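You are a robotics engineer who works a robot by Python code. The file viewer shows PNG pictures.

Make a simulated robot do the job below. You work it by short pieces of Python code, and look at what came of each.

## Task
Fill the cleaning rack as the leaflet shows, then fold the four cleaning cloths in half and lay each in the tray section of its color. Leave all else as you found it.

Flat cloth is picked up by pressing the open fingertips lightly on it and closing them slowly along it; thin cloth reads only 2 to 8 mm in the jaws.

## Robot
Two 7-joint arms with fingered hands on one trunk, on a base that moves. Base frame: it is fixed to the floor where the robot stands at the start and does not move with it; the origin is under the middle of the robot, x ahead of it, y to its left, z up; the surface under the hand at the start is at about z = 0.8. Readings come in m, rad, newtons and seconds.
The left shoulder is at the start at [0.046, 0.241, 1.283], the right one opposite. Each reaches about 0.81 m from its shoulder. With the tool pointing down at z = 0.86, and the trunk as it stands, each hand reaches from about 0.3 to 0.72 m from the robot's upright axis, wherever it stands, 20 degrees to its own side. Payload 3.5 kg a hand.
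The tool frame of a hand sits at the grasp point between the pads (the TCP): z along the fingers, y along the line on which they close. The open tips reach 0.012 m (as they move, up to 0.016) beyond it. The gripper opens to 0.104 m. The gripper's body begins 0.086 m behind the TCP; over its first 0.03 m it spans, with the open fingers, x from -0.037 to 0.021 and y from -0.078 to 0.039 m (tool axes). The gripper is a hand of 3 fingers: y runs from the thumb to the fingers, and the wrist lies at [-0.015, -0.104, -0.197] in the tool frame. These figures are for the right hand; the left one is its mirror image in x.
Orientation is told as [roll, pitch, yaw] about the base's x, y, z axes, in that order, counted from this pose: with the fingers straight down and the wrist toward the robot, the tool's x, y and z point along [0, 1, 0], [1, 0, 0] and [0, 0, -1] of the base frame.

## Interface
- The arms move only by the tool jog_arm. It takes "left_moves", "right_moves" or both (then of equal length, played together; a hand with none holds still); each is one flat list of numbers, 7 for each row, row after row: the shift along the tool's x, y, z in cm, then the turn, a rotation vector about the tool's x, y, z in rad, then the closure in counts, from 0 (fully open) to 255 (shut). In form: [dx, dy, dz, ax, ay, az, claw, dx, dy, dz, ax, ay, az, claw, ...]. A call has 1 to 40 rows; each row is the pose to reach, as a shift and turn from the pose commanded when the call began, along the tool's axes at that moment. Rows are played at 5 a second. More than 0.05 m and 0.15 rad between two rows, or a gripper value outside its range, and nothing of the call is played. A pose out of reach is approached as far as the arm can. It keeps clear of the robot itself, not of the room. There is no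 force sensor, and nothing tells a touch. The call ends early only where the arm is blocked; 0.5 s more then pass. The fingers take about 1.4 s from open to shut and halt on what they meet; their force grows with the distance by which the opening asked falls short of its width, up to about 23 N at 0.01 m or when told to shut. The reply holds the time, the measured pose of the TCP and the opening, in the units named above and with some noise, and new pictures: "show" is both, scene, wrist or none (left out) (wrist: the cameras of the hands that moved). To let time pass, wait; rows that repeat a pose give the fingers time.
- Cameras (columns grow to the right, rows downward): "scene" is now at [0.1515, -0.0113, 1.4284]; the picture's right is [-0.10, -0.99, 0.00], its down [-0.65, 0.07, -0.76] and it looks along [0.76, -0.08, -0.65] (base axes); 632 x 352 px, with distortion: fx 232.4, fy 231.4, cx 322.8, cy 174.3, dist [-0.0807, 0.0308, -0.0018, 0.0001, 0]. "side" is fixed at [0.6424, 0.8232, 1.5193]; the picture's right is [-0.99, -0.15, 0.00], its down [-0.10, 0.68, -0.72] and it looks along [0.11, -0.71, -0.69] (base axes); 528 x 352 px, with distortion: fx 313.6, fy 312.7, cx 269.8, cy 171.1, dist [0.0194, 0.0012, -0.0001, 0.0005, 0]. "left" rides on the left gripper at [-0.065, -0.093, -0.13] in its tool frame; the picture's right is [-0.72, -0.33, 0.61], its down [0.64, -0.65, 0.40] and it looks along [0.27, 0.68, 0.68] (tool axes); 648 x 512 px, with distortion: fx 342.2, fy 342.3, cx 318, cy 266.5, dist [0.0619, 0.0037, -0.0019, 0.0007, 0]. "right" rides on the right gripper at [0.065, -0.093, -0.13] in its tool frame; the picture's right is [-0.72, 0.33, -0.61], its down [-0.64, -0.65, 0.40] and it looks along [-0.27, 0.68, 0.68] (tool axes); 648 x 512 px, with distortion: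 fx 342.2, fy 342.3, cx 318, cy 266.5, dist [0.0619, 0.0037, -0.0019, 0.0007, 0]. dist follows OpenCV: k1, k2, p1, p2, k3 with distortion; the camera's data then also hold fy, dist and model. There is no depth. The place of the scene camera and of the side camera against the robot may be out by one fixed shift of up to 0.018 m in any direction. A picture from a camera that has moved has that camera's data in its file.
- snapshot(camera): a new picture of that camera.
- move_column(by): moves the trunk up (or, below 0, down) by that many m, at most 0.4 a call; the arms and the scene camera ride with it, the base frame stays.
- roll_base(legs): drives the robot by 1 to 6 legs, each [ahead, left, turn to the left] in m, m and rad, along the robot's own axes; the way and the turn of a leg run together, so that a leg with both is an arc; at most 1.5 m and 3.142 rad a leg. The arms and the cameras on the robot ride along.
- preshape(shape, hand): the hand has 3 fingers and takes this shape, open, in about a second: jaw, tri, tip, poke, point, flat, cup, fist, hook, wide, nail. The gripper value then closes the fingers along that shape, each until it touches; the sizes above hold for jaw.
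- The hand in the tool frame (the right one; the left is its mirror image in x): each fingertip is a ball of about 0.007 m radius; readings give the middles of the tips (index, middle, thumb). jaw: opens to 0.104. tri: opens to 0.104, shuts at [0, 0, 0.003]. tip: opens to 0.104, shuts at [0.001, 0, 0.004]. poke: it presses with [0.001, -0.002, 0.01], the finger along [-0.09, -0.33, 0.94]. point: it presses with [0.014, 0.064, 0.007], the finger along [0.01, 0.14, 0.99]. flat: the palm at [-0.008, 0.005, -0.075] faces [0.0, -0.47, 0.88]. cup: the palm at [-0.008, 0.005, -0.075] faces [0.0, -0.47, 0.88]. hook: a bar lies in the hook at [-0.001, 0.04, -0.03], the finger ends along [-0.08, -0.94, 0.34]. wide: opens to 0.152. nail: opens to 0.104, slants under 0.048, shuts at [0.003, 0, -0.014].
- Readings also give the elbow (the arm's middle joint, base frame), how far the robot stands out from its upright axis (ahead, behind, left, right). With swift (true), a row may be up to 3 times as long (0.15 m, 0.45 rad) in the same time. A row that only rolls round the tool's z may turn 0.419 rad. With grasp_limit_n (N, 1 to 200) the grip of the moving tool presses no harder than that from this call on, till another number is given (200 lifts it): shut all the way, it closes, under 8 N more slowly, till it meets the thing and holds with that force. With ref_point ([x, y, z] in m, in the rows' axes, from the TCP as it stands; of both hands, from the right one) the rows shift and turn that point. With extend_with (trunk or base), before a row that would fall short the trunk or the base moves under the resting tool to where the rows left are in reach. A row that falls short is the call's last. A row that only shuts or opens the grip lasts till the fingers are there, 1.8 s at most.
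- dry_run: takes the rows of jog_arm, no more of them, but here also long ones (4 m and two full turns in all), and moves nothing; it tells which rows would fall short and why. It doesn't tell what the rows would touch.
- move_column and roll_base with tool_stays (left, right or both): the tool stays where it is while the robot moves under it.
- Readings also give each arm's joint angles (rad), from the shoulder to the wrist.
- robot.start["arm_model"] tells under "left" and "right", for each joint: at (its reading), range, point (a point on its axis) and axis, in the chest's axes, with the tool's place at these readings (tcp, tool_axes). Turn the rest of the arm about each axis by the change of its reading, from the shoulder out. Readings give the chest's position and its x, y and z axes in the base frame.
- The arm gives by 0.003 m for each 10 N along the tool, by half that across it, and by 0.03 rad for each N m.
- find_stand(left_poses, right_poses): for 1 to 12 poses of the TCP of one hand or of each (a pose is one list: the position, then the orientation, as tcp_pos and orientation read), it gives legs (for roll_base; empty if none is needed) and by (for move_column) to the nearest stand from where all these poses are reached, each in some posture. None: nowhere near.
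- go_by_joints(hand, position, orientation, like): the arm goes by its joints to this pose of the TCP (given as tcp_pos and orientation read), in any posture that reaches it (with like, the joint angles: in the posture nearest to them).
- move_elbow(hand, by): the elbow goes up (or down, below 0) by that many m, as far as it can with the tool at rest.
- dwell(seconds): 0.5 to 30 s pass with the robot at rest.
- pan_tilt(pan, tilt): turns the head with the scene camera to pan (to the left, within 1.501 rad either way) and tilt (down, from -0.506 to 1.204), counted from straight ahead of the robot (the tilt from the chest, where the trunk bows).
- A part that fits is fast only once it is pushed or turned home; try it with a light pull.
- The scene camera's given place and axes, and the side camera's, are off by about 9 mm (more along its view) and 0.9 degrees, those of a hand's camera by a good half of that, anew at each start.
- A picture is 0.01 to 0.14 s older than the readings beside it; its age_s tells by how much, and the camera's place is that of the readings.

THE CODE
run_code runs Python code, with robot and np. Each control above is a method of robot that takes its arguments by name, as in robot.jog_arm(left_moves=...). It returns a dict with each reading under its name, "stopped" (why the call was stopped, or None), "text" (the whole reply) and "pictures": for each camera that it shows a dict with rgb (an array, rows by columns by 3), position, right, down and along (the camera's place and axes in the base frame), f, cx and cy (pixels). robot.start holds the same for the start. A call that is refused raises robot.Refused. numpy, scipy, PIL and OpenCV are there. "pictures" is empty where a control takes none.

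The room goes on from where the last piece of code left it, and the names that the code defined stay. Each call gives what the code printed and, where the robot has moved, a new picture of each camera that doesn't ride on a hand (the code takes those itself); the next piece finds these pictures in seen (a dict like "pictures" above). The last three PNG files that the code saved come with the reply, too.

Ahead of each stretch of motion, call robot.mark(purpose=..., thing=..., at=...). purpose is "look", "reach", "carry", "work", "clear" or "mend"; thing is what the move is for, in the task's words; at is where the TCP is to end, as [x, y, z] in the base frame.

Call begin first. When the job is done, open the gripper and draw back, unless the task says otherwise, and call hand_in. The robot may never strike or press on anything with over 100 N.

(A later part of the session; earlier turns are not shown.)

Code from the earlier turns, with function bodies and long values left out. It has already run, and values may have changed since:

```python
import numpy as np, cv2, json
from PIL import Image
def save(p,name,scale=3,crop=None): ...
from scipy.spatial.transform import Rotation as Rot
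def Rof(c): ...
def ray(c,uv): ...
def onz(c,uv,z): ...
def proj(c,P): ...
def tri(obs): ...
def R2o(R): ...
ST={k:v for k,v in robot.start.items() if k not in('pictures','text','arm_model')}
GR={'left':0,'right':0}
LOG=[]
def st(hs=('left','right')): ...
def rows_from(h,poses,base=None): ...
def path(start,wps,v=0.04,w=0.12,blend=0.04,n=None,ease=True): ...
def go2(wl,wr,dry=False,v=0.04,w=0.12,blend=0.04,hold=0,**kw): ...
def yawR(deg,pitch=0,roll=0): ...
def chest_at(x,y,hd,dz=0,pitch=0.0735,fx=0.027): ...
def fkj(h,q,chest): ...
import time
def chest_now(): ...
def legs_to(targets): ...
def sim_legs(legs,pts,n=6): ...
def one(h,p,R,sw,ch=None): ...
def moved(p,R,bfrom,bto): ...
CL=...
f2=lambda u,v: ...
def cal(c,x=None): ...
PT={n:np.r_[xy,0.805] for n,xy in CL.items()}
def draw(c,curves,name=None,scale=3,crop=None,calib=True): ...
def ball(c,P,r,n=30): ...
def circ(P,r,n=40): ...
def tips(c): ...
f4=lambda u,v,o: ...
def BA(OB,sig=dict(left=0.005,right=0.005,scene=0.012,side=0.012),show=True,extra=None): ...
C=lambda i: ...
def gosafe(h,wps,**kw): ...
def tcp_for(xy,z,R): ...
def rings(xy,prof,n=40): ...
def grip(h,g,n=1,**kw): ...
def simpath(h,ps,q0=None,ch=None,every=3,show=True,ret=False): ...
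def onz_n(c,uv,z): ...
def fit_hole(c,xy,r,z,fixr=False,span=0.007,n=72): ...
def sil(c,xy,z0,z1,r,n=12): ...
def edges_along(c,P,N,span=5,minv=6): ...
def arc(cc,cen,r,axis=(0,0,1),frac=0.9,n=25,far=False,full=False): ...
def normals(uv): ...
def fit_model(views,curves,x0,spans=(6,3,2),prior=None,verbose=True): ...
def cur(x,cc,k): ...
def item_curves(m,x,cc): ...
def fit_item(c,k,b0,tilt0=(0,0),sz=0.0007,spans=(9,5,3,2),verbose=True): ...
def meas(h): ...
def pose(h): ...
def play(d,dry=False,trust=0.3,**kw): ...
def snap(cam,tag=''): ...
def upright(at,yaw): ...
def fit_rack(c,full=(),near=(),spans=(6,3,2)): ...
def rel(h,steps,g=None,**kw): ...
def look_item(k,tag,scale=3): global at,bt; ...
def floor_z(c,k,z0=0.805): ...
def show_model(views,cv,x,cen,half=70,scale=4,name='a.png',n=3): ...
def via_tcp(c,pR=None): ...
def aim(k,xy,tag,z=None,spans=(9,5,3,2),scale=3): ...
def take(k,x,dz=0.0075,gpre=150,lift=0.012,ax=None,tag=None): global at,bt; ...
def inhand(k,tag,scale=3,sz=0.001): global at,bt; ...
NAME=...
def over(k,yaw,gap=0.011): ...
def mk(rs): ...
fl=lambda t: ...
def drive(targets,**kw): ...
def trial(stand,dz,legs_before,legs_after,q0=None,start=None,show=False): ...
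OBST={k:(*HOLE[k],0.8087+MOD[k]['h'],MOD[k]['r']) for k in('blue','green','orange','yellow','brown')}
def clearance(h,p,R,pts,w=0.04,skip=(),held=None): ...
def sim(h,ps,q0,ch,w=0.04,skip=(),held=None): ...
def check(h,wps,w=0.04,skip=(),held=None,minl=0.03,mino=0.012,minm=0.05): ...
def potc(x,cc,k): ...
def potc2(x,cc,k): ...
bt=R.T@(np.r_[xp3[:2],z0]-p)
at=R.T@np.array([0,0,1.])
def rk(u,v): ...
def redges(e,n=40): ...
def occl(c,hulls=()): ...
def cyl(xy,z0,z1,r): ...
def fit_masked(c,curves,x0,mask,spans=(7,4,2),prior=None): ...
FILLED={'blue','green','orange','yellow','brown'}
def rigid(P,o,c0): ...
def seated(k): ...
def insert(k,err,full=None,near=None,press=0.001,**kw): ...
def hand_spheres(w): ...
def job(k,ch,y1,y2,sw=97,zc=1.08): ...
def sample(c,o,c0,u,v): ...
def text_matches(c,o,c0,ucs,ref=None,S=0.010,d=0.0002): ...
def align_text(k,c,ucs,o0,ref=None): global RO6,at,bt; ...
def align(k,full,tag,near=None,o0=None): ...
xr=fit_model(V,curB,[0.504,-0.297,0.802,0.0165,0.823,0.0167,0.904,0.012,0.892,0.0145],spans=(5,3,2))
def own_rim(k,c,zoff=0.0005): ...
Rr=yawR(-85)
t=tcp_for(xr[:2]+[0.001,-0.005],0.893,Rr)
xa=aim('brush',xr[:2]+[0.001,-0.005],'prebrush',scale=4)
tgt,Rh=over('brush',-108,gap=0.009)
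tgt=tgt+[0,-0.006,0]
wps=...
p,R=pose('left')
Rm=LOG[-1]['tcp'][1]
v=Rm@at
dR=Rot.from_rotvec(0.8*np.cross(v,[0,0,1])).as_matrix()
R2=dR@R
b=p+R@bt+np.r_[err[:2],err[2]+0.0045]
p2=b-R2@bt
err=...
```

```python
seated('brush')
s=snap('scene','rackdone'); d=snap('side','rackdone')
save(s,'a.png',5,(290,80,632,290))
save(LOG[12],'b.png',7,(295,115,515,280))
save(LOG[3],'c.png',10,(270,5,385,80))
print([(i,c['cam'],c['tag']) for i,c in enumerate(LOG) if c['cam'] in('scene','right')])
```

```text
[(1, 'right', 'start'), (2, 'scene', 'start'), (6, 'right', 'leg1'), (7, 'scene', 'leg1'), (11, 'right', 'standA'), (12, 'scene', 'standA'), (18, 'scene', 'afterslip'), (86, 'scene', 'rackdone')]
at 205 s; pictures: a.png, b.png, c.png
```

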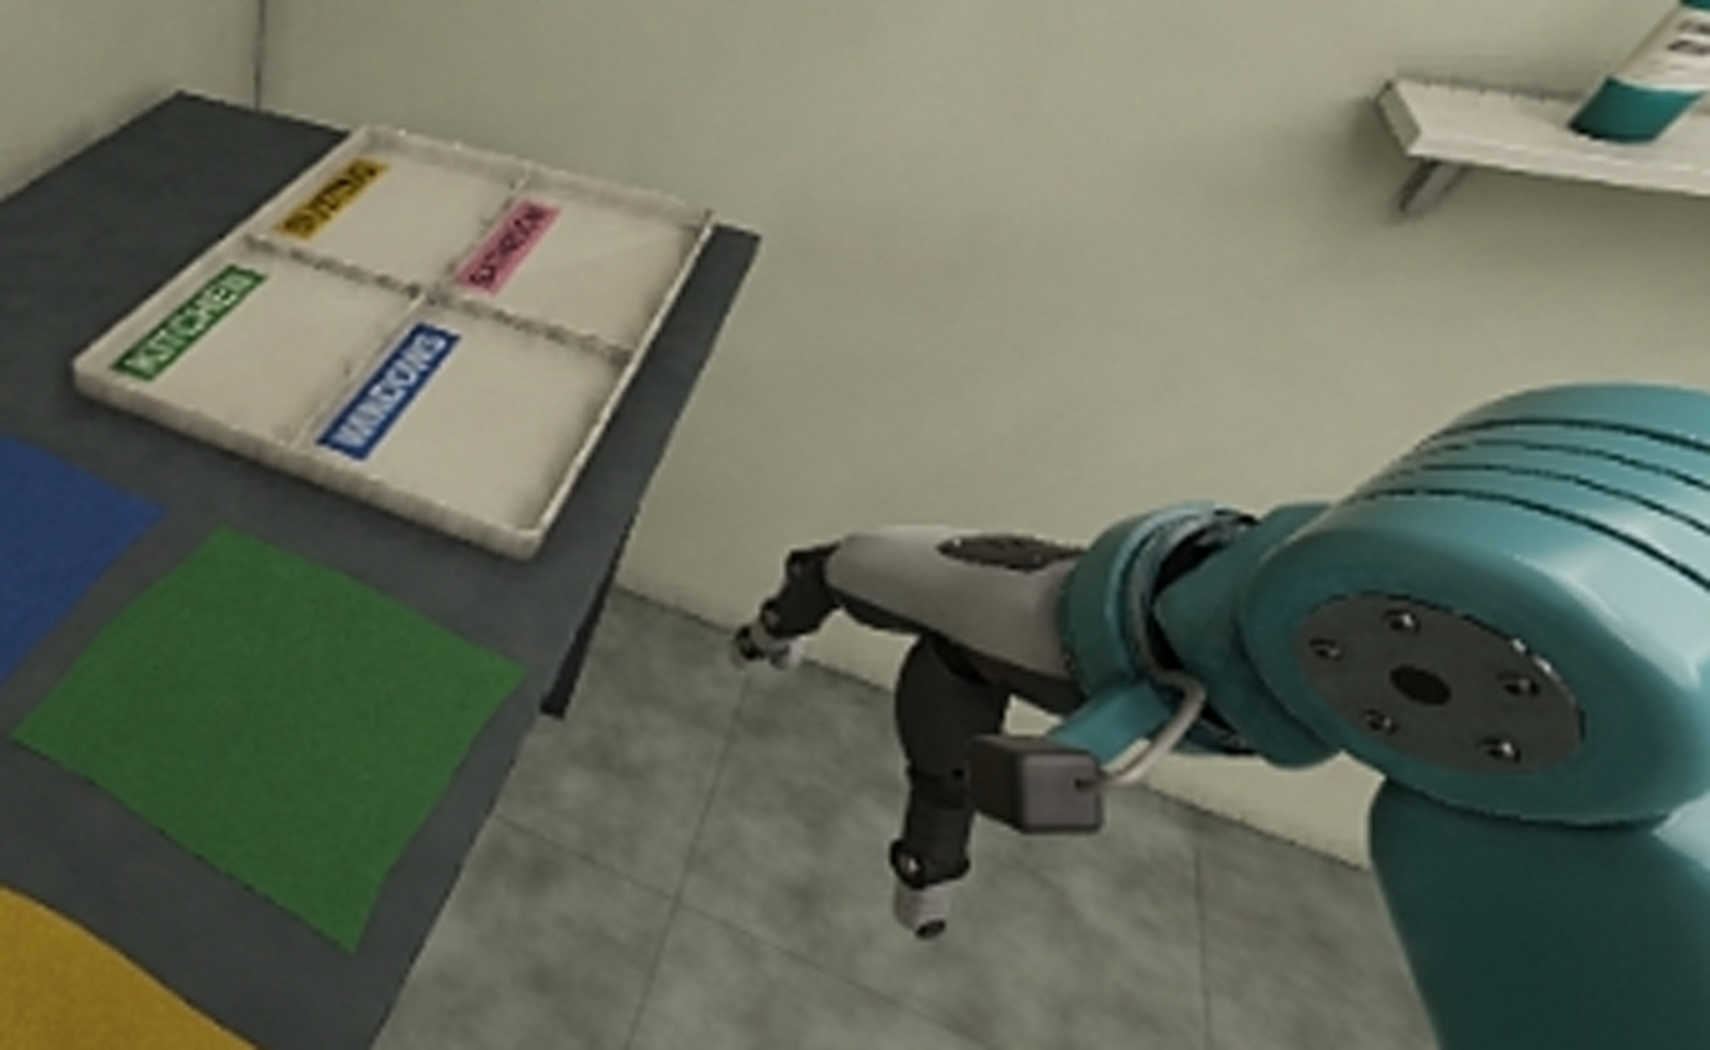

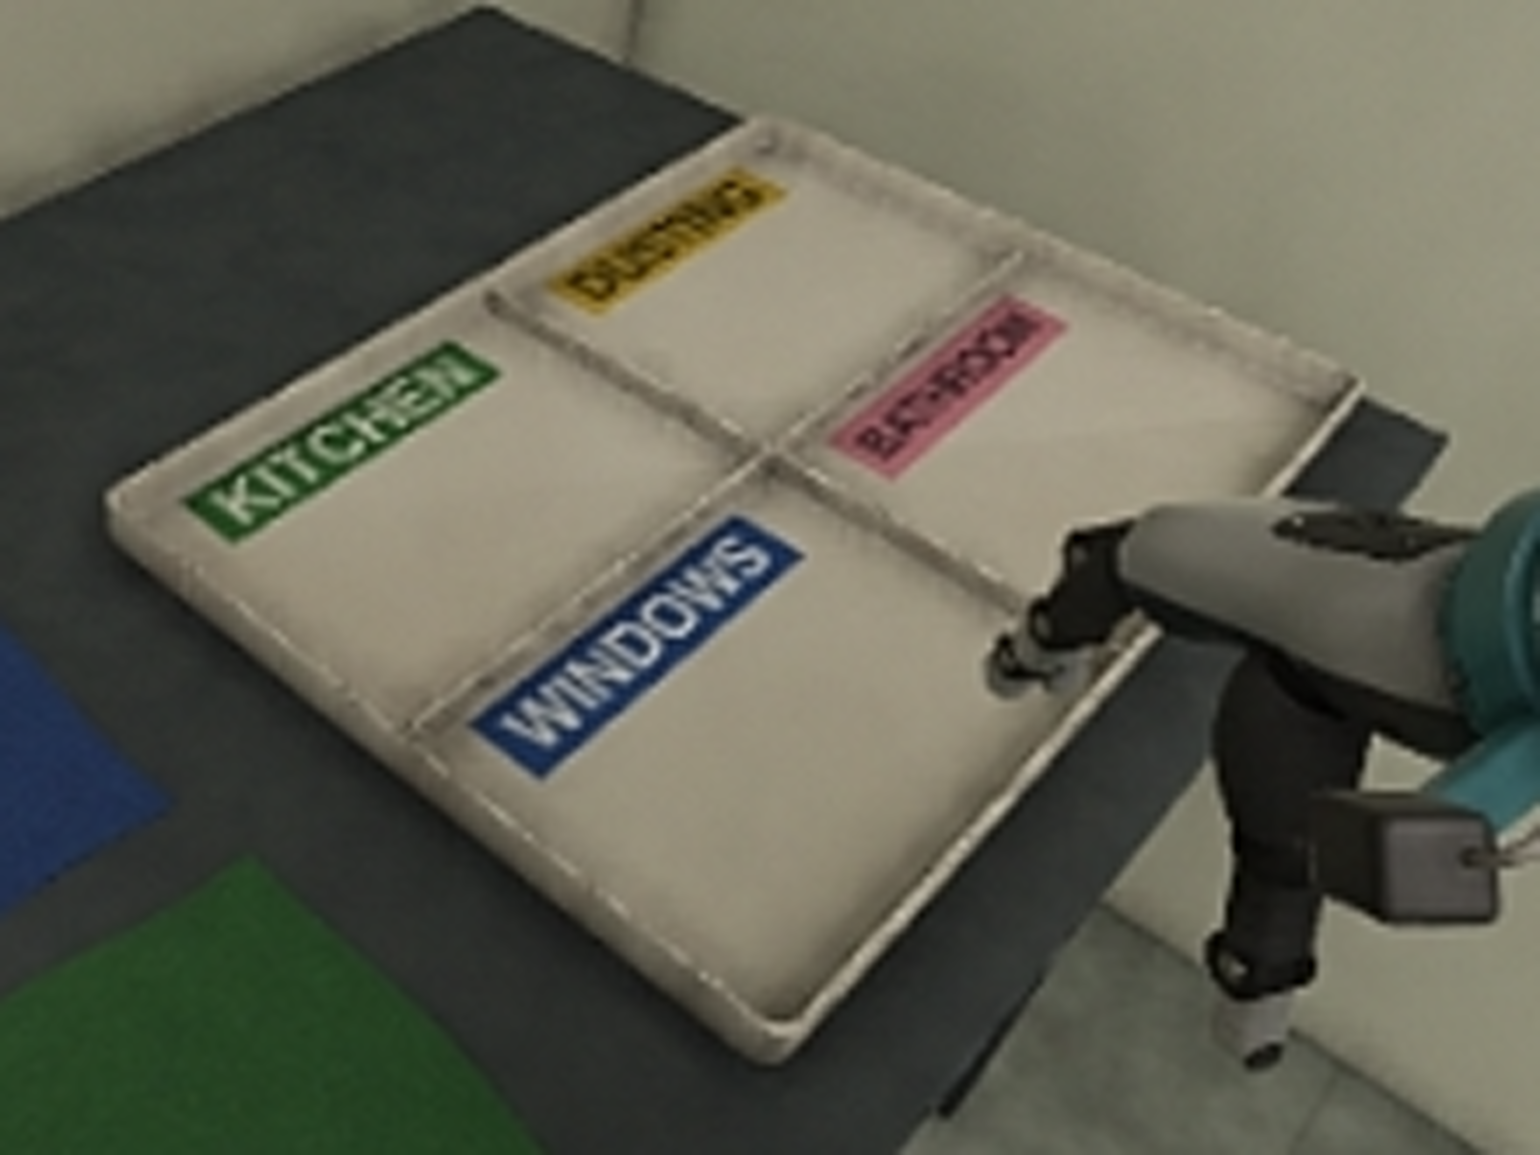

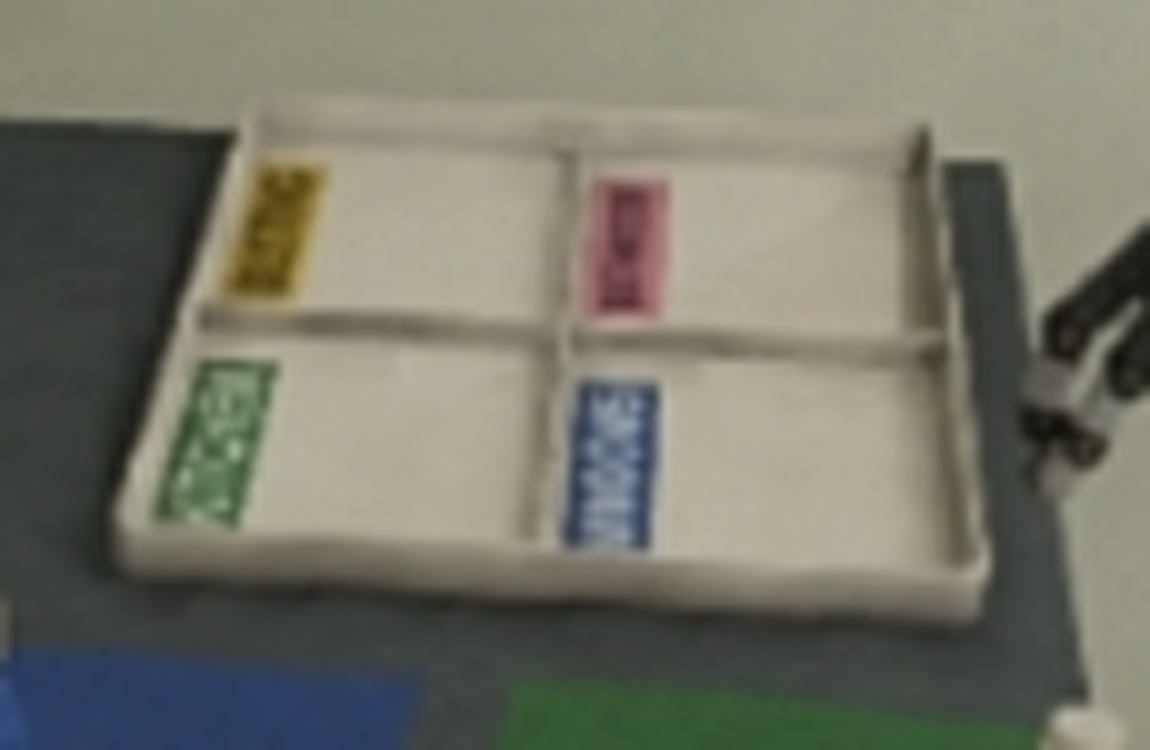

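```python
fs=lambda u,v,s,o:np.array([(u+.5)/s-.5+o[0],(v+.5)/s-.5+o[1]])
A=lambda u,v:(C(86),fs(u,v,5,(290,80))); B=lambda u,v:(C(12),fs(u,v,7,(295,115))); Dd=lambda u,v:(C(3),fs(u,v,10,(270,5)))
T={'FL':[A(76,360),B(110,494),Dd(120,515)],'NL':[A(530,537),B(784,1030),Dd(983,570)],'NR':[A(712,212),B(1358,381),Dd(925,127)],'FR':[A(366,125),B(765,117),Dd(252,100)],
'cross':[A(427,290),B(767,448),Dd(564,326)],'blue a':[A(361,460),B(541,781),Dd(650,551)],'blue b':[A(461,335),B(806,555),Dd(660,383)],'green b':[A(268,276),B(502,374),Dd(278,362)],'pink b':[A(560,209),B(1068,325),Dd(668,180)],'yel b':[A(388,166),B(789,190),Dd(328,167)],'table NR':[A(762,235),B(1449,437),Dd(1003,162)]}
for k,v in T.items(): p,e=tri(v); print(k,p,np.round(e,4))
print('wall foot',[onz(*A(*v),0.0) for v in[(620,588),(890,690),(1365,868)]])
print('leg',onz(*A(555,716),0))
print('shelf ray',ray(*A(1410,155)),C(86)['position'])
print({k:v.round(3).tolist() for k,v in PT.items() if k in CL})
def topview(c,xr=(0.3,1.0),yr=(0.1,-1.45),z=0.8,res=0.001,grid=True):
    X,Y=np.meshgrid(np.arange(xr[1],xr[0],-res),np.arange(yr[0],yr[1],-res),indexing='ij'); cc=cal(c)
    P=np.c_[X.ravel(),Y.ravel(),np.full(X.size,z)]; Q=(P-cc['position'])@Rof(cc).T; ok=(Q[:,2]>0.02)&(np.hypot(Q[:,0],Q[:,1])<1.9*Q[:,2])
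    uv=proj(cc,P); uv[~ok]=-100; uv=uv.reshape(*X.shape,2).astype(np.float32); im=cv2.remap(c['rgb'],uv[...,0],uv[...,1],cv2.INTER_CUBIC)
    if grid:
        for x in np.arange(np.ceil(xr[0]*10)/10,xr[1],0.1): r=int(round((xr[1]-x)/res)); cv2.line(im,(0,r),(im.shape[1],r),(255,255,255),1) if grid==2 else cv2.line(im,(0,r),(12,r),(255,255,255),1); cv2.putText(im,'%.1f'%x,(14,r+4),0,0.45,(255,255,255),1)
        for y in np.arange(np.floor(yr[0]*10)/10,yr[1],-0.1): r=int(round((yr[0]-y)/res)); cv2.line(im,(r,0),(r,im.shape[0] if grid==2 else 12),(255,255,255),1); cv2.putText(im,'%.1f'%y,(r-14,26),0,0.45,(255,255,255),1)
    return im
save(np.vstack([topview(LOG[86]),topview(LOG[12])]),'a.png',1)
```

```text
FL [ 0.8136 -0.6764  0.8288] [0.001  0.002  0.0016]
NL [ 0.4005 -0.6653  0.8292] [0.003  0.0019 0.0013]
NR [ 0.3916 -1.2709  0.8279] [0.0025 0.0019 0.0029]
FR [ 0.8046 -1.2836  0.825 ] [0.0014 0.0026 0.0024]
cross [ 0.6027 -0.9736  0.8156] [0.0023 0.0012 0.0011]
blue a [ 0.5517 -0.707   0.8089] [0.003  0.0035 0.0039]
blue b [ 0.5481 -0.9281  0.8051] [0.0016 0.0019 0.0012]
green b [ 0.7562 -0.9313  0.8043] [0.001  0.0013 0.0023]
pink b [ 0.5436 -1.2292  0.8066] [0.0015 0.0016 0.002 ]
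yel b [ 0.753  -1.24    0.8027] [0.0033 0.0023 0.0015]
table NR [ 0.3371 -1.3028  0.7999] [0.0013 0.0011 0.002 ]
wall foot [array([ 0.3665, -1.5626,  0.    ]), array([-0.0658, -1.557 ,  0.    ]), array([-0.6769, -1.5494,  0.    ])]
leg [ 0.3793 -1.2391  0.    ]
shelf ray [-0.3025 -0.9111 -0.2801] [ 0.3054 -0.004   1.4053]
{'pFL': [0.923, -0.01, 0.799], 'pNL': [0.67, 0.006, 0.799], 'pNR': [0.656, -0.244, 0.799], 'pFR': [0.909, -0.261, 0.799], 'yFL': [0.631, 0.002, 0.799], 'yNL': [0.376, 0.001, 0.799], 'yFR': [0.629, -0.249, 0.799], 'yNR': [0.377, -0.247, 0.799], 'gFL': [0.633, -0.339, 0.799], 'gNL': [0.381, -0.32, 0.799], 'gNR': [0.363, -0.568, 0.799], 'gFR': [0.614, -0.589, 0.799], 'bFR': [0.906, -0.583, 0.799], 'bNR': [0.657, -0.582, 0.799], 'bFL': [0.909, -0.337, 0.799], 'bNL': [0.66, -0.335, 0.799]}
at 205 s; pictures: a.png
```

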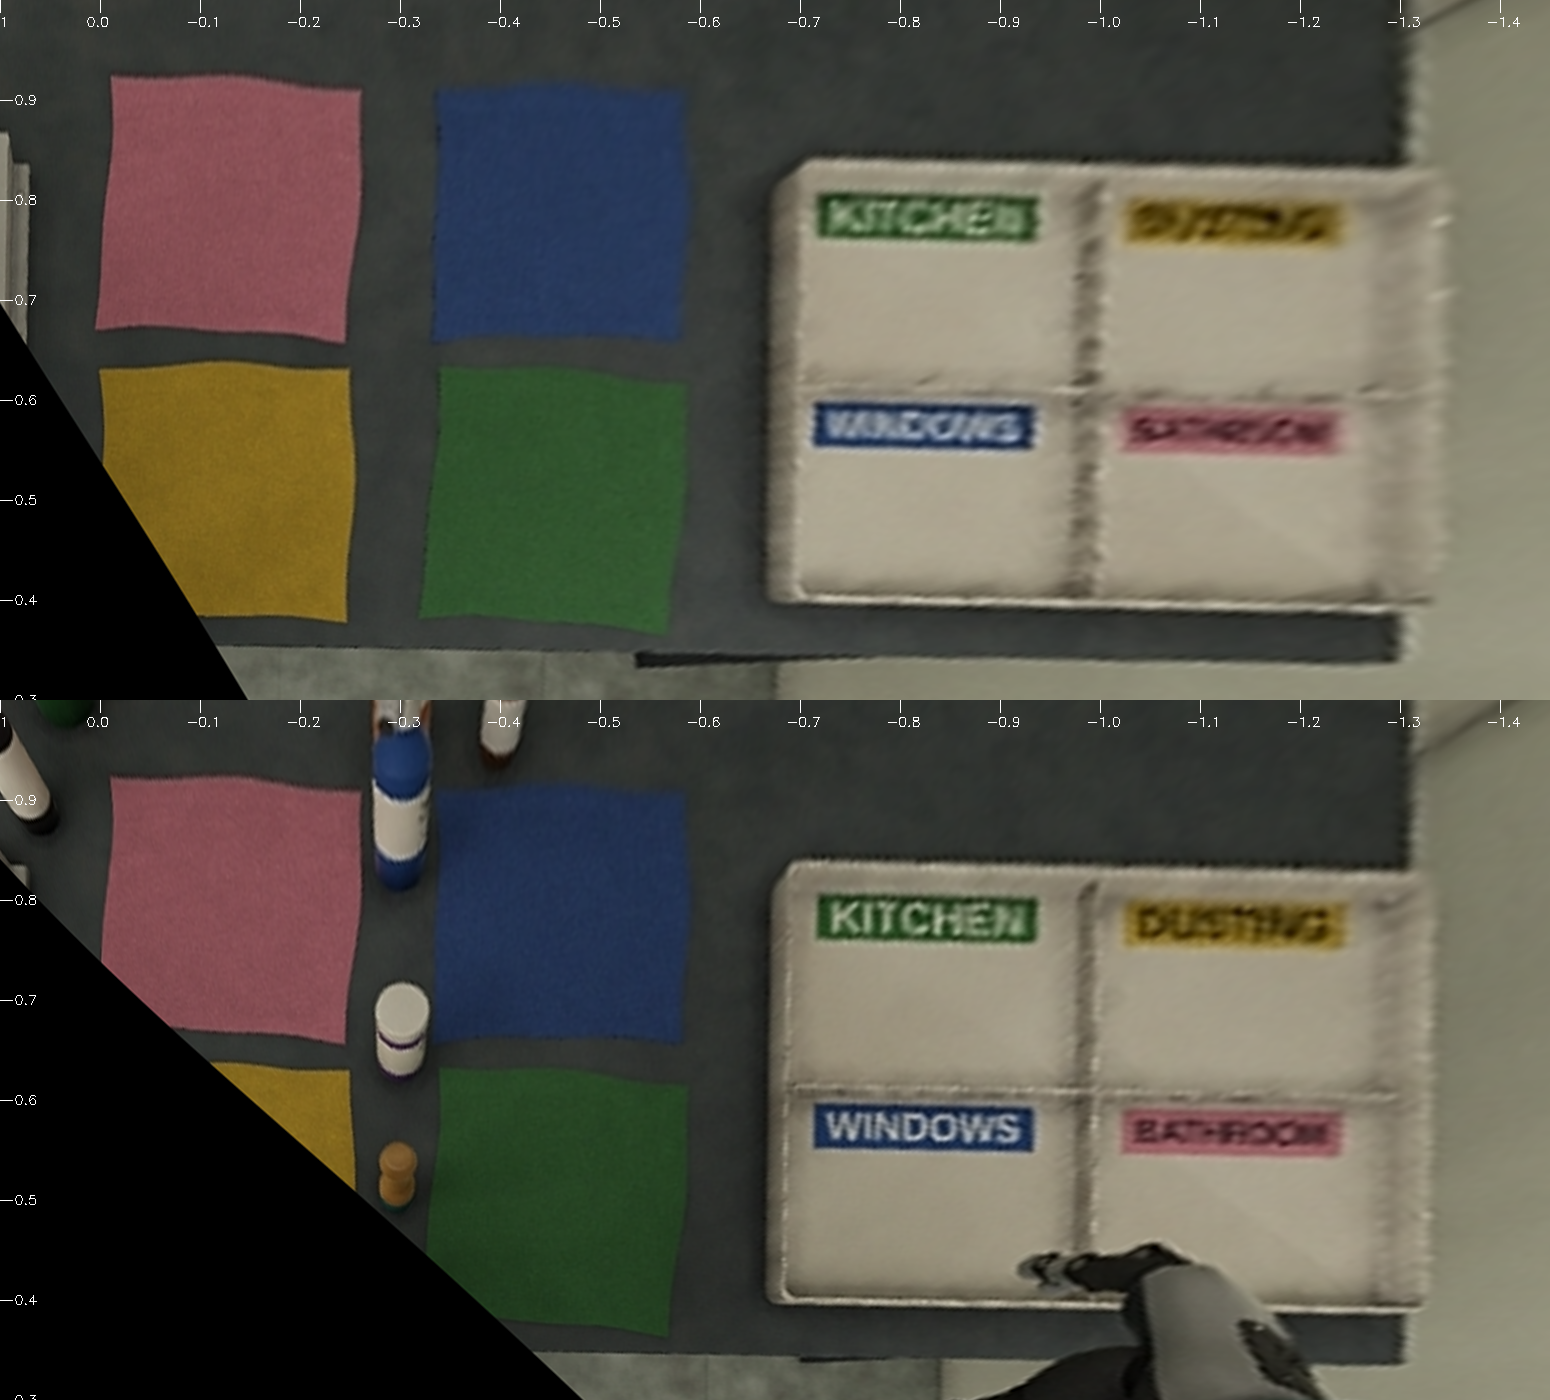

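```python
def pinch_pts(k,inset=0.028):
    FL,FR,NL,NR=[PT[k+s][:2] for s in('FL','FR','NL','NR')]; L=(FL+NL)/2; Rr_=(FR+NR)/2; u=(L-Rr_)/np.linalg.norm(L-Rr_)
    return L-u*inset,Rr_+u*inset,np.degrees(np.arctan2(-u[0],u[1]))
for k in 'ypgb': print(k,pinch_pts(k))
def armeval(h,p,yaw,sw,ch):
    q,m,d,_=one(h,p,yawR(yaw),sw,ch)
    if d>0.572: return None
    _,_,pts,_=fkj(h,q,ch); a,b=clearance(h,np.array(p),yawR(yaw),pts,0.04,skip=[k for k in OBST if k not in FILLED]); return m,d,a[0],b[0],pts[3]
for k in 'py':
  L,Rr_,yw=pinch_pts(k)
  for b in([(0.2,-0.13,0),(0.2,-0.23,0),(0.2,-0.33,0),(0.22,-0.2,-8),(0.22,-0.3,-8)] if k=='p' else [(0.08,-0.13,0),(0.08,-0.23,0),(0.13,-0.23,0)]):
    ch=chest_at(b[0],b[1],np.radians(b[2]),0); s=''
    for sw in(0,20,40,70,100,120,135):
        e=armeval('left',[*L,0.81],yw-6,sw,ch)
        if e: s+=' %d:m%.2f c%.3f'%(sw,e[0],e[2])
    e2=armeval('right',[*Rr_,0.81],yw+6,35,ch)
    print(k,b,'L d',e and round(e[1],3),s,'| R',e2 and np.round(e2[:2],3))
```

```text
y (array([ 0.5037, -0.0262]), array([ 0.5032, -0.2199]), np.float64(-0.1480476201605549))
p (array([ 0.7951, -0.0298]), array([ 0.7843, -0.2246]), np.float64(-3.173046777037677))
g (array([ 0.5047, -0.3571]), array([ 0.4906, -0.5509]), np.float64(-4.1652110138196))
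b (array([ 0.7842, -0.364 ]), array([ 0.7819, -0.5543]), np.float64(-0.6902717322474656))
p (0.2, -0.13, 0) L d 0.537  0:m0.28 c-0.019 20:m0.43 c-0.044 40:m0.55 c-0.050 70:m0.66 c-0.044 100:m0.66 c-0.007 120:m0.35 c0.021 135:m0.11 c0.035 | R [0.521 0.529]
p (0.2, -0.23, 0) L d 0.526  0:m0.39 c0.021 20:m0.56 c-0.013 40:m0.72 c-0.038 70:m0.88 c-0.040 100:m0.78 c-0.016 120:m0.40 c0.016 135:m0.13 c0.033 | R [0.266 0.561]
p (0.2, -0.33, 0) L d 0.534  0:m0.50 c0.061 20:m0.67 c0.030 40:m0.82 c0.003 70:m0.99 c-0.021 100:m0.91 c-0.019 120:m0.48 c0.008 135:m0.19 c0.030 | R None
p (0.22, -0.2, -8) L d 0.482  0:m0.42 c0.009 20:m0.63 c-0.033 40:m0.83 c-0.045 70:m1.06 c-0.049 100:m0.81 c0.002 120:m0.38 c0.042 135:m0.10 c0.058 | R [0.205 0.563]
p (0.22, -0.3, -8) L d 0.486  0:m0.50 c0.056 20:m0.71 c0.014 40:m0.92 c-0.023 70:m1.15 c-0.037 100:m1.01 c-0.016 120:m0.48 c0.023 135:m0.14 c0.045 | R None
y (0.08, -0.13, 0) L d 0.405  0:m0.42 c0.059 20:m0.65 c0.059 40:m0.71 c0.059 70:m0.71 c0.059 100:m0.51 c0.059 120:m0.18 c0.059 135:m-0.02 c0.059 | R [0.725 0.408]
y (0.08, -0.23, 0) L d 0.389  0:m0.41 c0.059 20:m0.64 c0.059 40:m0.64 c0.059 70:m0.64 c0.059 100:m0.64 c0.059 120:m0.24 c0.059 135:m-0.02 c0.059 | R [0.559 0.449]
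y (0.13, -0.23, 0) L d 0.356  0:m0.41 c0.059 20:m0.49 c0.059 40:m0.49 c0.059 70:m0.49 c0.059 100:m0.49 c0.059 120:m0.19 c0.059 135:m-0.06 c0.059 | R [0.613 0.421]
at 205 s; pictures: none, as the robot has not moved
```

```python
for k in list(OBST):
    if k not in FILLED: OBST.pop(k)
Y_=(0.11,-0.20,0.0); L,Rr_,yw=pinch_pts('y'); p=pose('left')[0]
tp,tR=moved([L[0]+0.03,L[1]-0.02,1.0],yawR(yw-8),Y_,ST['robot x, y, heading']); print(tp,R2o(tR))
wps=[([p[0],p[1]-0.005,1.0],),([0.715,0.02,1.02],yawR(-90),140),(tp,tR,140)]
check('left',wps,w=0.05,skip=('brush',),mino=0.008)
q,_,_=sim('left',path((*pose('left'),140),wps),ST['left_joint angles'],chest_now())
b0=ST['robot x, y, heading']; lg=legs_to([Y_]); B=sim_legs(lg,[[b0[0],b0[1],0],pose('right')[0]],n=10)
for i,bb in enumerate(B):
    ch=chest_at(bb[0],bb[1],b0[2]+lg[0][2]*(i+1)/10,0); pp,RR,pts,_=fkj('left',q,ch); print(bb.round(2),pp.round(2),clearance('left',pp,RR,pts))
```

```text
[ 0.5958 -0.1283  1.    ] [ 0.      0.     -1.0832]
leaf 0.062(11) obj 0.024(purple 0) m 0.16 e 0.000 sw 91 d 0.294
[ 0.2   0.1   0.    0.24 -0.38  1.05] [ 0.59 -0.12  1.  ] ((np.float64(0.10342908355392326), 'leaf', 26), (np.float64(0.23435262228242015), 'yellow', 20))
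[ 0.18  0.07  0.    0.27 -0.4   1.05] [ 0.59 -0.11  1.  ] ((np.float64(0.09733788942734746), 'leaf', 25), (np.float64(0.24242575598404675), 'yellow', 20))
[ 0.16  0.04  0.    0.29 -0.42  1.05] [ 0.59 -0.1   1.  ] ((np.float64(0.0940074544594915), 'leaf', 25), (np.float64(0.24724797580133778), 'purple', 4))
[ 0.14  0.01  0.    0.32 -0.43  1.05] [ 0.58 -0.09  1.  ] ((np.float64(0.09394898653913002), 'leaf', 25), (np.float64(0.2444176110009983), 'purple', 4))
[ 0.13 -0.02  0.    0.34 -0.45  1.05] [ 0.58 -0.08  1.  ] ((np.float64(0.09716702838408899), 'leaf', 25), (np.float64(0.24061072289123175), 'purple', 0))
[ 0.12 -0.06  0.    0.37 -0.46  1.05] [ 0.57 -0.07  1.  ] ((np.float64(0.10201036719536558), 'leaf', 9), (np.float64(0.2337082771442358), 'purple', 0))
[ 0.11 -0.09  0.    0.4  -0.47  1.05] [ 0.56 -0.06  1.  ] ((np.float64(0.10277295940790696), 'leaf', 8), (np.float64(0.22800441009010292), 'purple', 0))
[ 0.11 -0.13  0.    0.43 -0.48  1.05] [ 0.55 -0.06  1.  ] ((np.float64(0.09824293956127281), 'leaf', 8), (np.float64(0.22362677842701728), 'purple', 0))
[ 0.11 -0.16  0.    0.46 -0.48  1.05] [ 0.54 -0.05  1.  ] ((np.float64(0.09550044771964242), 'leaf', 8), (np.float64(0.22067974556984632), 'purple', 0))
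[ 0.11 -0.2   0.    0.49 -0.48  1.05] [ 0.54 -0.05  1.  ] ((np.float64(0.09468820578657651), 'leaf', 8), (np.float64(0.21923691568794818), 'purple', 0))
at 205 s; pictures: none, as the robot has not moved
```

```python
robot.mark(purpose='clear',thing=NAME['brush'],at=fl([p[0],p[1],1.0]))
grip('left',138)
robot.mark(purpose='reach',thing='yellow cloth',at=fl([*L,0.81]))
gosafe('left',wps); drive([Y_]); st()
for k in('left','right','scene','side'): snap(k,'standY')
for dy in(0,8):
    print(dy); go2([([*L,0.90],yawR(yw-dy),150),([*L,0.812],)],[([Rr_[0],Rr_[1]-0.02,0.94],yawR(yw+dy),150),([*Rr_,0.88],),([*Rr_,0.812],)],dry=True)
save(LOG[-1],'a.png',5,(170,110,330,330))
```

```text
left [0.5324, -0.0507, 0.9988] [0.002, 0.003, -0.154] w 0.0467 elb [0.3696, 0.2485, 1.2351] q [1.457, 0.871, -1.684, 2.285, 0.67, -1.312, 1.41]
right [0.4901, -0.4829, 1.045] [0.0, 0.0, -0.009] w 0.1037 elb [0.2282, -0.6038, 1.0361] q [0.279, 0.571, 0.002, 2.48, 0.546, -1.916, 0.468]
base [0.1034, -0.202, -0.007] chest [0.1321, -0.2, 1.2803] [0.9971, -0.0093, -0.0753] t 212.6
0
every row is in reach
left fingertips at the last pose, as now bent (base frame): [[0.535, -0.032, 0.808], [0.535, -0.014, 0.808], [0.472, -0.026, 0.809]]
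right fingertips at the last pose, as now bent (base frame): [[0.561, -0.214, 0.809], [0.562, -0.231, 0.808], [0.444, -0.22, 0.81]]
8
every row is in reach
left fingertips at the last pose, as now bent (base frame): [[0.534, -0.036, 0.808], [0.536, -0.018, 0.808], [0.472, -0.021, 0.809]]
right fingertips at the last pose, as now bent (base frame): [[0.56, -0.206, 0.809], [0.563, -0.223, 0.808], [0.445, -0.228, 0.81]]
at 213 s; pictures: scene, side, a.png
```

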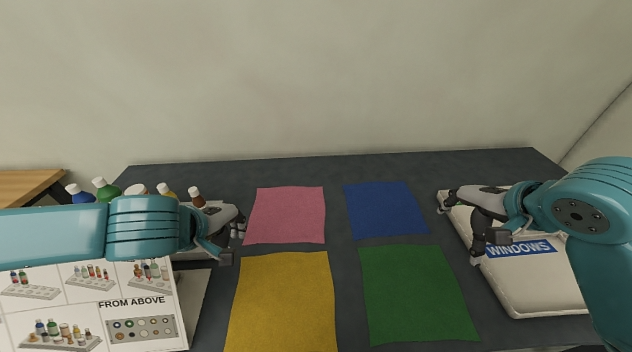

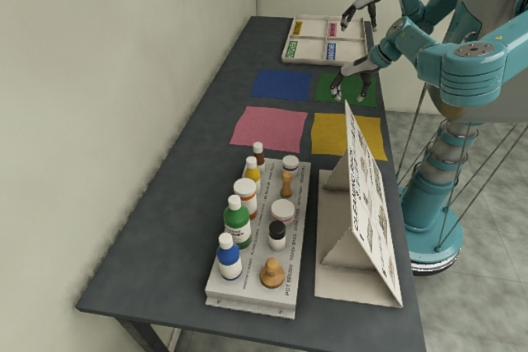

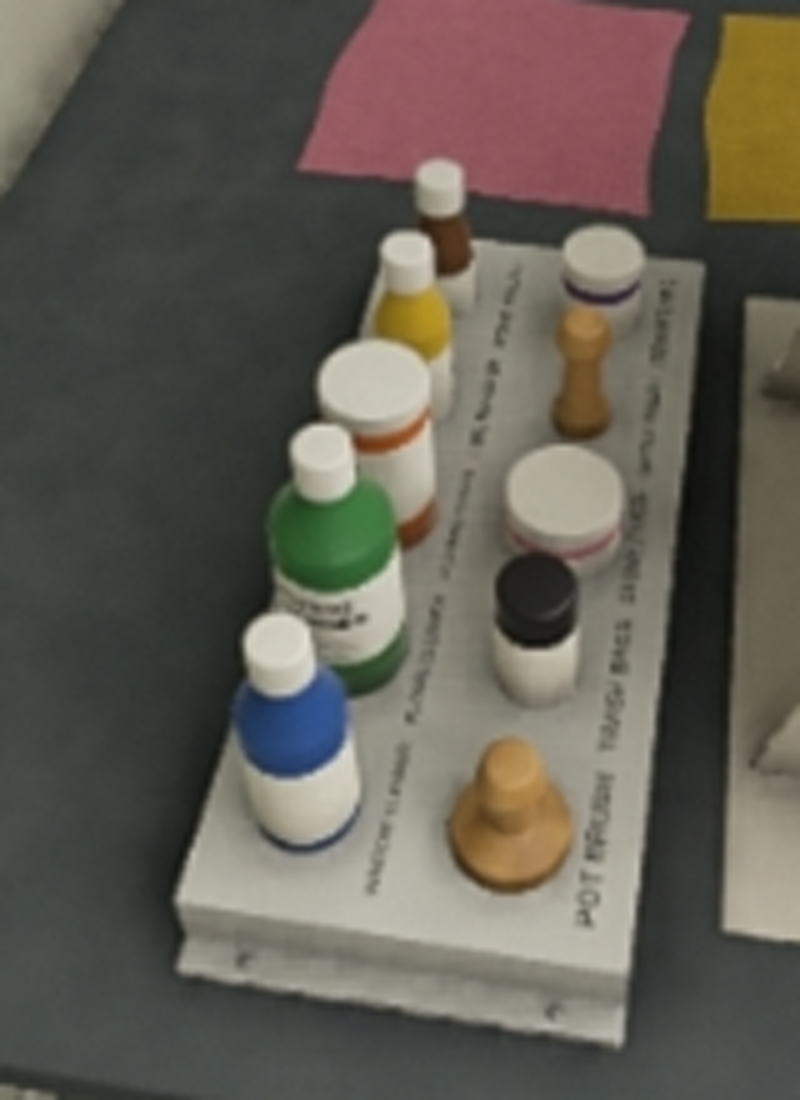

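```python
def gosafe2(wl,wr,**kw):
    k2={k:v for k,v in kw.items() if k in('v','w','blend')}
    v,w,blend=k2.get('v',0.04),k2.get('w',0.12),k2.get('blend',0.04)
    n=max(len(path((*pose('left'),GR['left']),wl,v,w,blend)),len(path((*pose('right'),GR['right']),wr,v,w,blend)))
    d={h:path((*pose(h),GR[h]),x,v,w,blend,n=n) for h,x in(('left',wl),('right',wr))}
    t=robot.dry_run(**{h+'_moves':rows_from(h,ps) for h,ps in d.items()})['text']
    if not t.startswith('every row'): print('NOT RUN:',t); raise RuntimeError('dry run failed')
    r=play(d,**{k:v for k,v in kw.items() if k not in k2})
    ex=[x for x in r['text'].split('\n') if 'reach' in x or 'block' in x or 'short' in x]
    if ex: print(ex)
    return r
GO=150; RL=yawR(yw-4,-1); RR=yawR(yw+4,-1)
gosafe2([([*L,0.92],RL,GO),([*L,0.84],)],[([Rr_[0],Rr_[1]-0.02,0.93],RR,GO),([*Rr_,0.87],),([*Rr_,0.84],)]); st()
time.sleep(0.3); cl=snap('left','hoverY'); cr=snap('right','hoverY')
def cloth_outline(k): 
    c_=[PT[k+s] for s in('FL','FR','NR','NL','FL')]; return np.vstack([np.linspace(a,b,25) for a,b in zip(c_[:-1],c_[1:])])
Image.fromarray(np.hstack([draw(via_tcp(c),[cloth_outline('y')]+[(ball(via_tcp(c),t_,0.007),(0,255,0)) for t_ in tips(c)],scale=1.5) for c in(cl,cr)])).save('a.png')
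print(ST['left_fingertips'],ST['right_fingertips'])
```

```text
left [0.5023, -0.0268, 0.838] [0.005, -0.014, -0.074] w 0.044 elb [0.3413, 0.2439, 1.1566] q [1.091, 0.833, -1.855, 2.07, 0.145, -1.157, 1.658]
right [0.5021, -0.2171, 0.8405] [-0.004, -0.018, 0.067] w 0.0428 elb [0.2316, -0.4625, 0.9874] q [0.29, 0.14, -0.916, 1.831, -0.244, -1.412, 0.864]
base [0.1034, -0.2023, -0.007] chest [0.132, -0.1998, 1.2805] [0.9971, -0.009, -0.0752] t 215.2
[[-0.0059, 0.0279, 0.0043], [0.0116, 0.0279, 0.0037], [-0.0004, -0.03, 0.0034]] [[0.0057, 0.0277, 0.0044], [-0.0111, 0.0285, 0.0038], [-0.0006, -0.0293, 0.0028]]
at 215 s; pictures: scene, side, a.png
```

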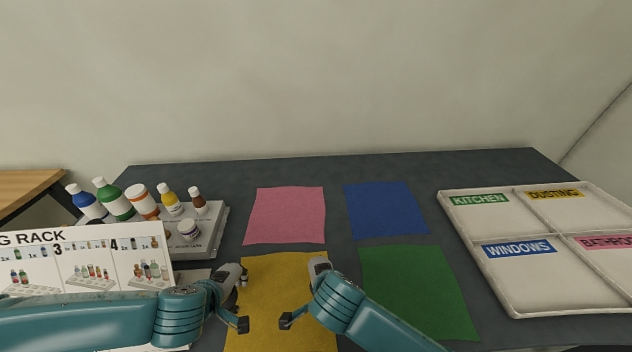

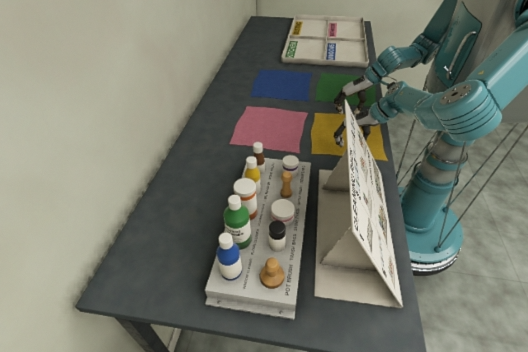

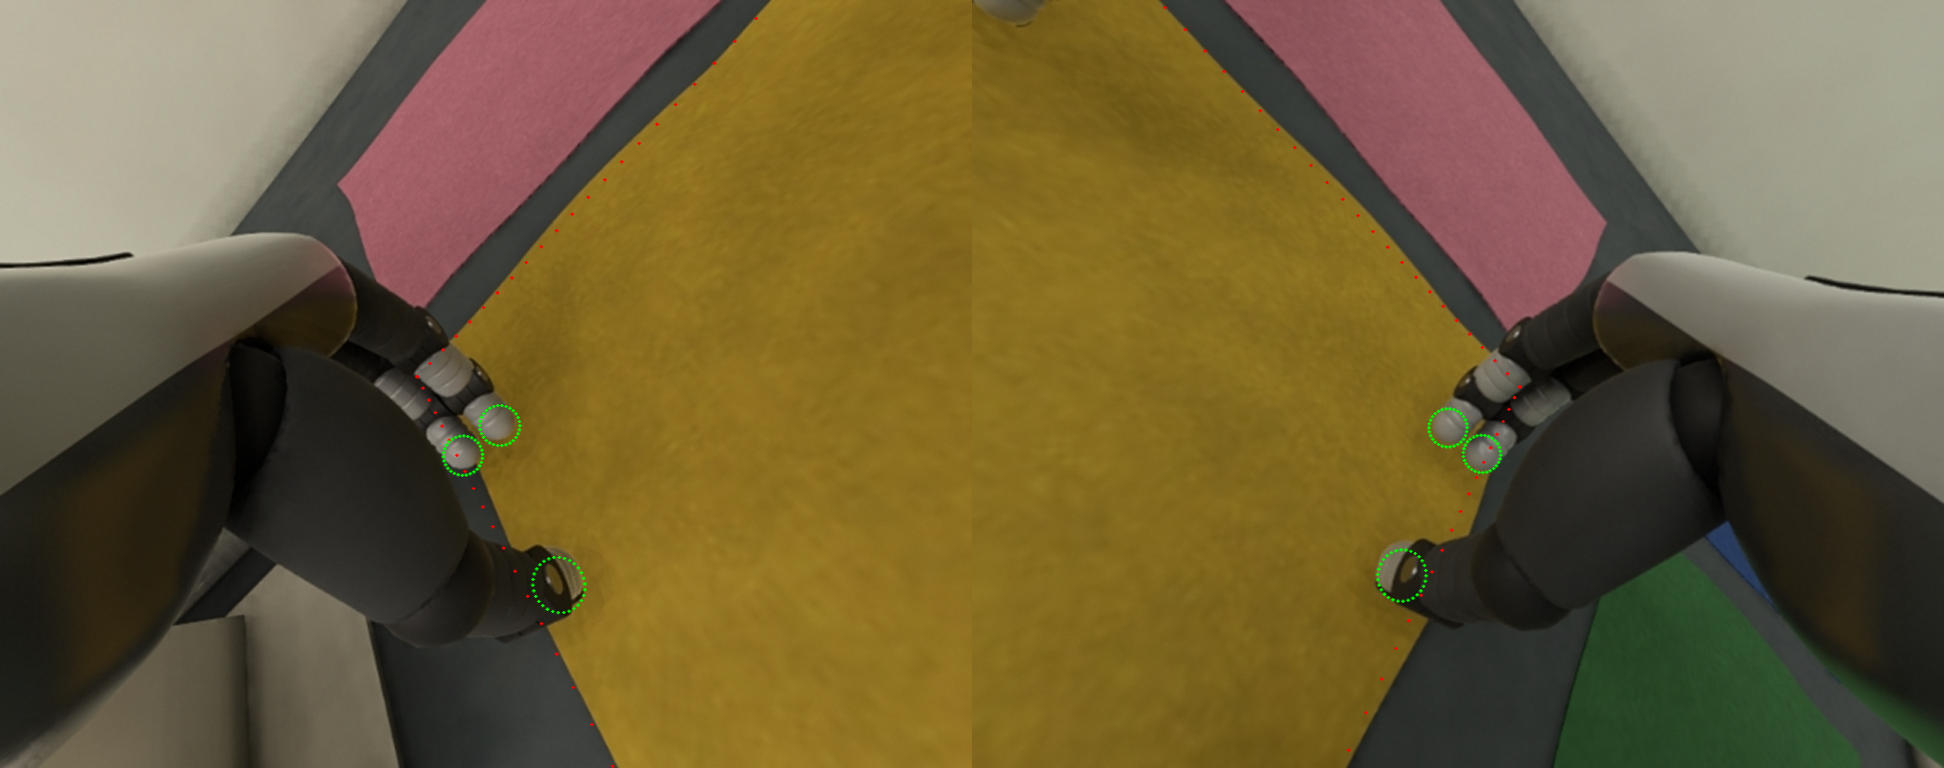

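```python
HS=('left','right')
def rel2(stepsL,stepsR=None,gs=None,**kw):
    stepsR=stepsL if stepsR is None else stepsR; d={}
    for h,steps in(('left',stepsL),('right',stepsR)):
        p,R=pose(h); d[h]=[(p+np.array(s),R,GR[h] if gs is None else gs[i]) for i,s in enumerate(steps)]
    return play(d,trust=0,**kw)
def give():
    for h in HS: print(h,'cmd',pose(h)[0],'meas',meas(h)[0],'give mm',((meas(h)[0]-pose(h)[0])*1000).round(1),'ori',ST[h+'_orientation'],'w',ST[h+'_grip_width'],ST[h+'_fingertips'])
give()
d={}
for h,xy in(('left',L),('right',Rr_)):
    p,R=pose(h); d[h]=[(np.r_[xy,z],R,GO) for z in(0.830,0.820,0.814,0.811,0.809)]
play(d,trust=0); give()
cl=snap('left','touchY'); cr=snap('right','touchY')
Image.fromarray(np.hstack([draw(via_tcp(c),[(ball(via_tcp(c),t_,0.007),(0,255,0)) for t_ in tips(c)],scale=3,crop=cr_) for c,cr_ in((cl,(240,200,480,460)),(cr,(180,200,420,460)))])).save('a.png')
```

```text
left cmd [ 0.5032 -0.0264  0.8394] meas [ 0.5023 -0.0268  0.838 ] give mm [-0.9 -0.4 -1.4] ori [0.005, -0.014, -0.074] w 0.044 [[-0.0059, 0.0279, 0.0043], [0.0116, 0.0279, 0.0037], [-0.0004, -0.03, 0.0034]]
right cmd [ 0.5028 -0.2191  0.8401] meas [ 0.5021 -0.2171  0.8405] give mm [-0.7  2.   0.4] ori [-0.004, -0.018, 0.067] w 0.0428 [[0.0057, 0.0277, 0.0044], [-0.0111, 0.0285, 0.0038], [-0.0006, -0.0293, 0.0028]]
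left cmd [ 0.5037 -0.0262  0.809 ] meas [ 0.503  -0.0271  0.8131] give mm [-0.7 -0.9  4.1] ori [0.001, -0.015, -0.071] w 0.0434 [[-0.0059, 0.0279, 0.0043], [0.0116, 0.0279, 0.0037], [-0.0004, -0.03, 0.0034]]
right cmd [ 0.5032 -0.2199  0.809 ] meas [ 0.5027 -0.2199  0.8125] give mm [-0.5  0.   3.5] ori [0.002, -0.016, 0.066] w 0.0431 [[0.0057, 0.0277, 0.0044], [-0.0111, 0.0285, 0.0038], [-0.0006, -0.0293, 0.0028]]
at 217 s; pictures: scene, side, a.png
```

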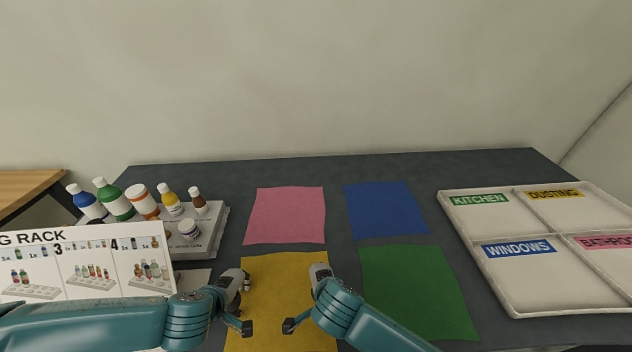

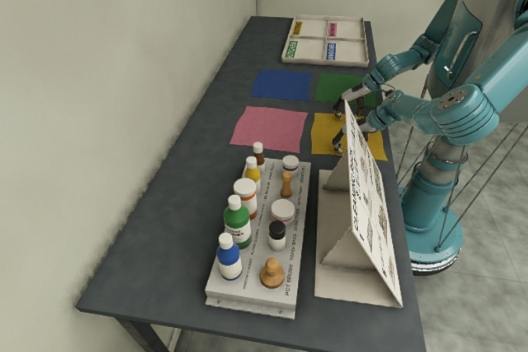

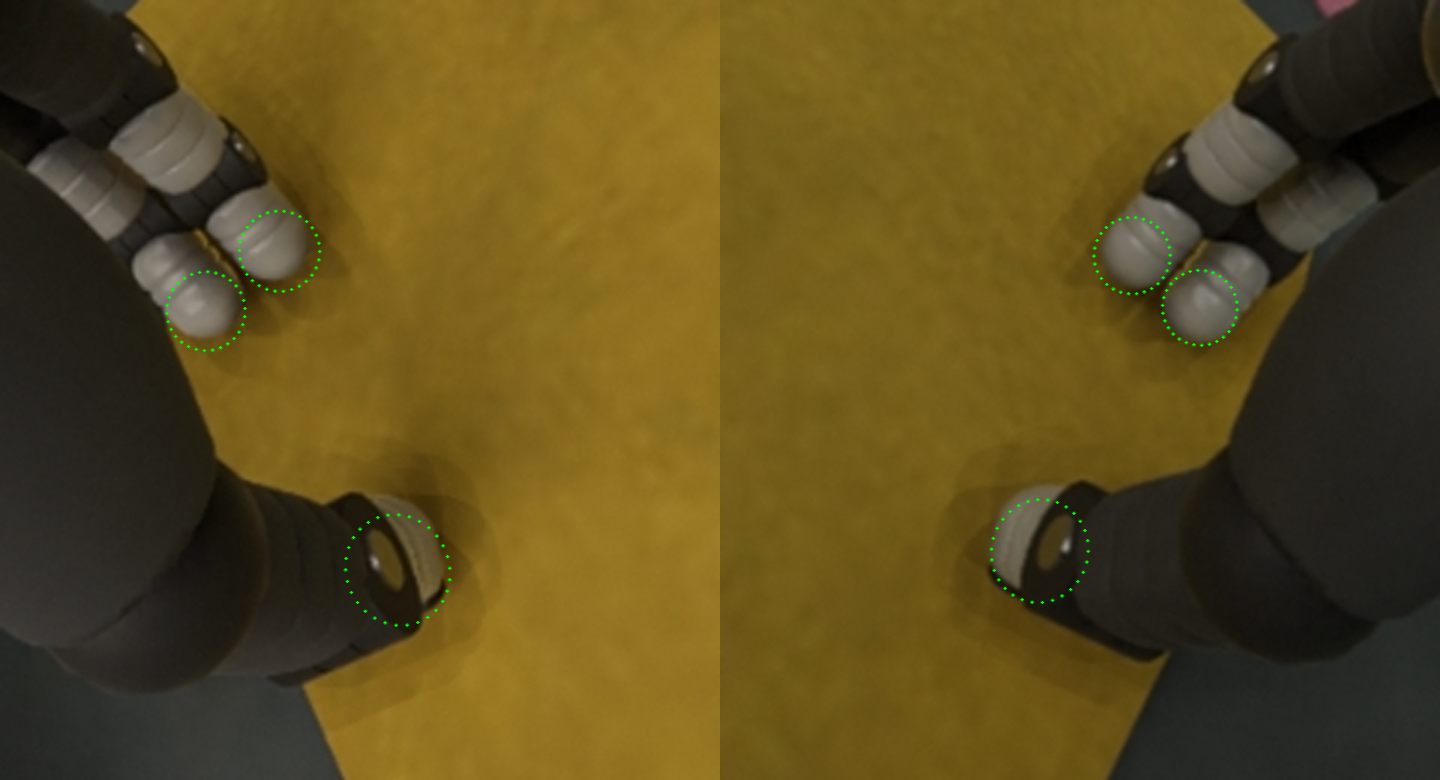

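```python
st()
```

```text
left [0.503, -0.0271, 0.8131] [0.001, -0.015, -0.071] w 0.0434 elb [0.3402, 0.239, 1.14] q [1.035, 0.799, -1.854, 1.979, 0.098, -1.107, 1.676]
right [0.5027, -0.2199, 0.8125] [0.002, -0.016, 0.066] w 0.0431 elb [0.2255, -0.4606, 0.9862] q [0.269, 0.143, -0.918, 1.745, -0.262, -1.316, 0.892]
base [0.1034, -0.2023, -0.007] chest [0.1328, -0.201, 1.2811] [0.9972, -0.0089, -0.0744] t 216.7
at 217 s; pictures: none, as the robot has not moved
```

```python
robot.mark(purpose='work',thing='yellow cloth',at=[0.503,-0.123,0.81])
gs=[162,176,190,204,218,232,244,255,255]
r=rel2([[0,0,0]]*len(gs),gs=gs)
print(r['stopped']); give()
a=snap('left');b=snap('right');c=snap('side')
save(a,'l.png',1.5);save(b,'r.png',1.5);save(c,'s.png',2)
```

```text
None
left cmd [ 0.5037 -0.0262  0.809 ] meas [ 0.5029 -0.0277  0.8118] give mm [-0.8 -1.5  2.8] ori [-0.002, -0.019, -0.075] w 0.0 [[-0.0044, 0.003, 0.0036], [0.0108, -0.0008, 0.003], [0.0017, -0.0013, 0.0029]]
right cmd [ 0.5032 -0.2199  0.809 ] meas [ 0.5031 -0.2206  0.8116] give mm [-0.1 -0.7  2.6] ori [0.0, -0.02, 0.066] w 0.0058 [[0.0058, 0.0096, 0.0028], [-0.0111, 0.0058, 0.0016], [0.0012, -0.0036, 0.0006]]
at 221 s; pictures: scene, side, l.png, r.png, s.png
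```

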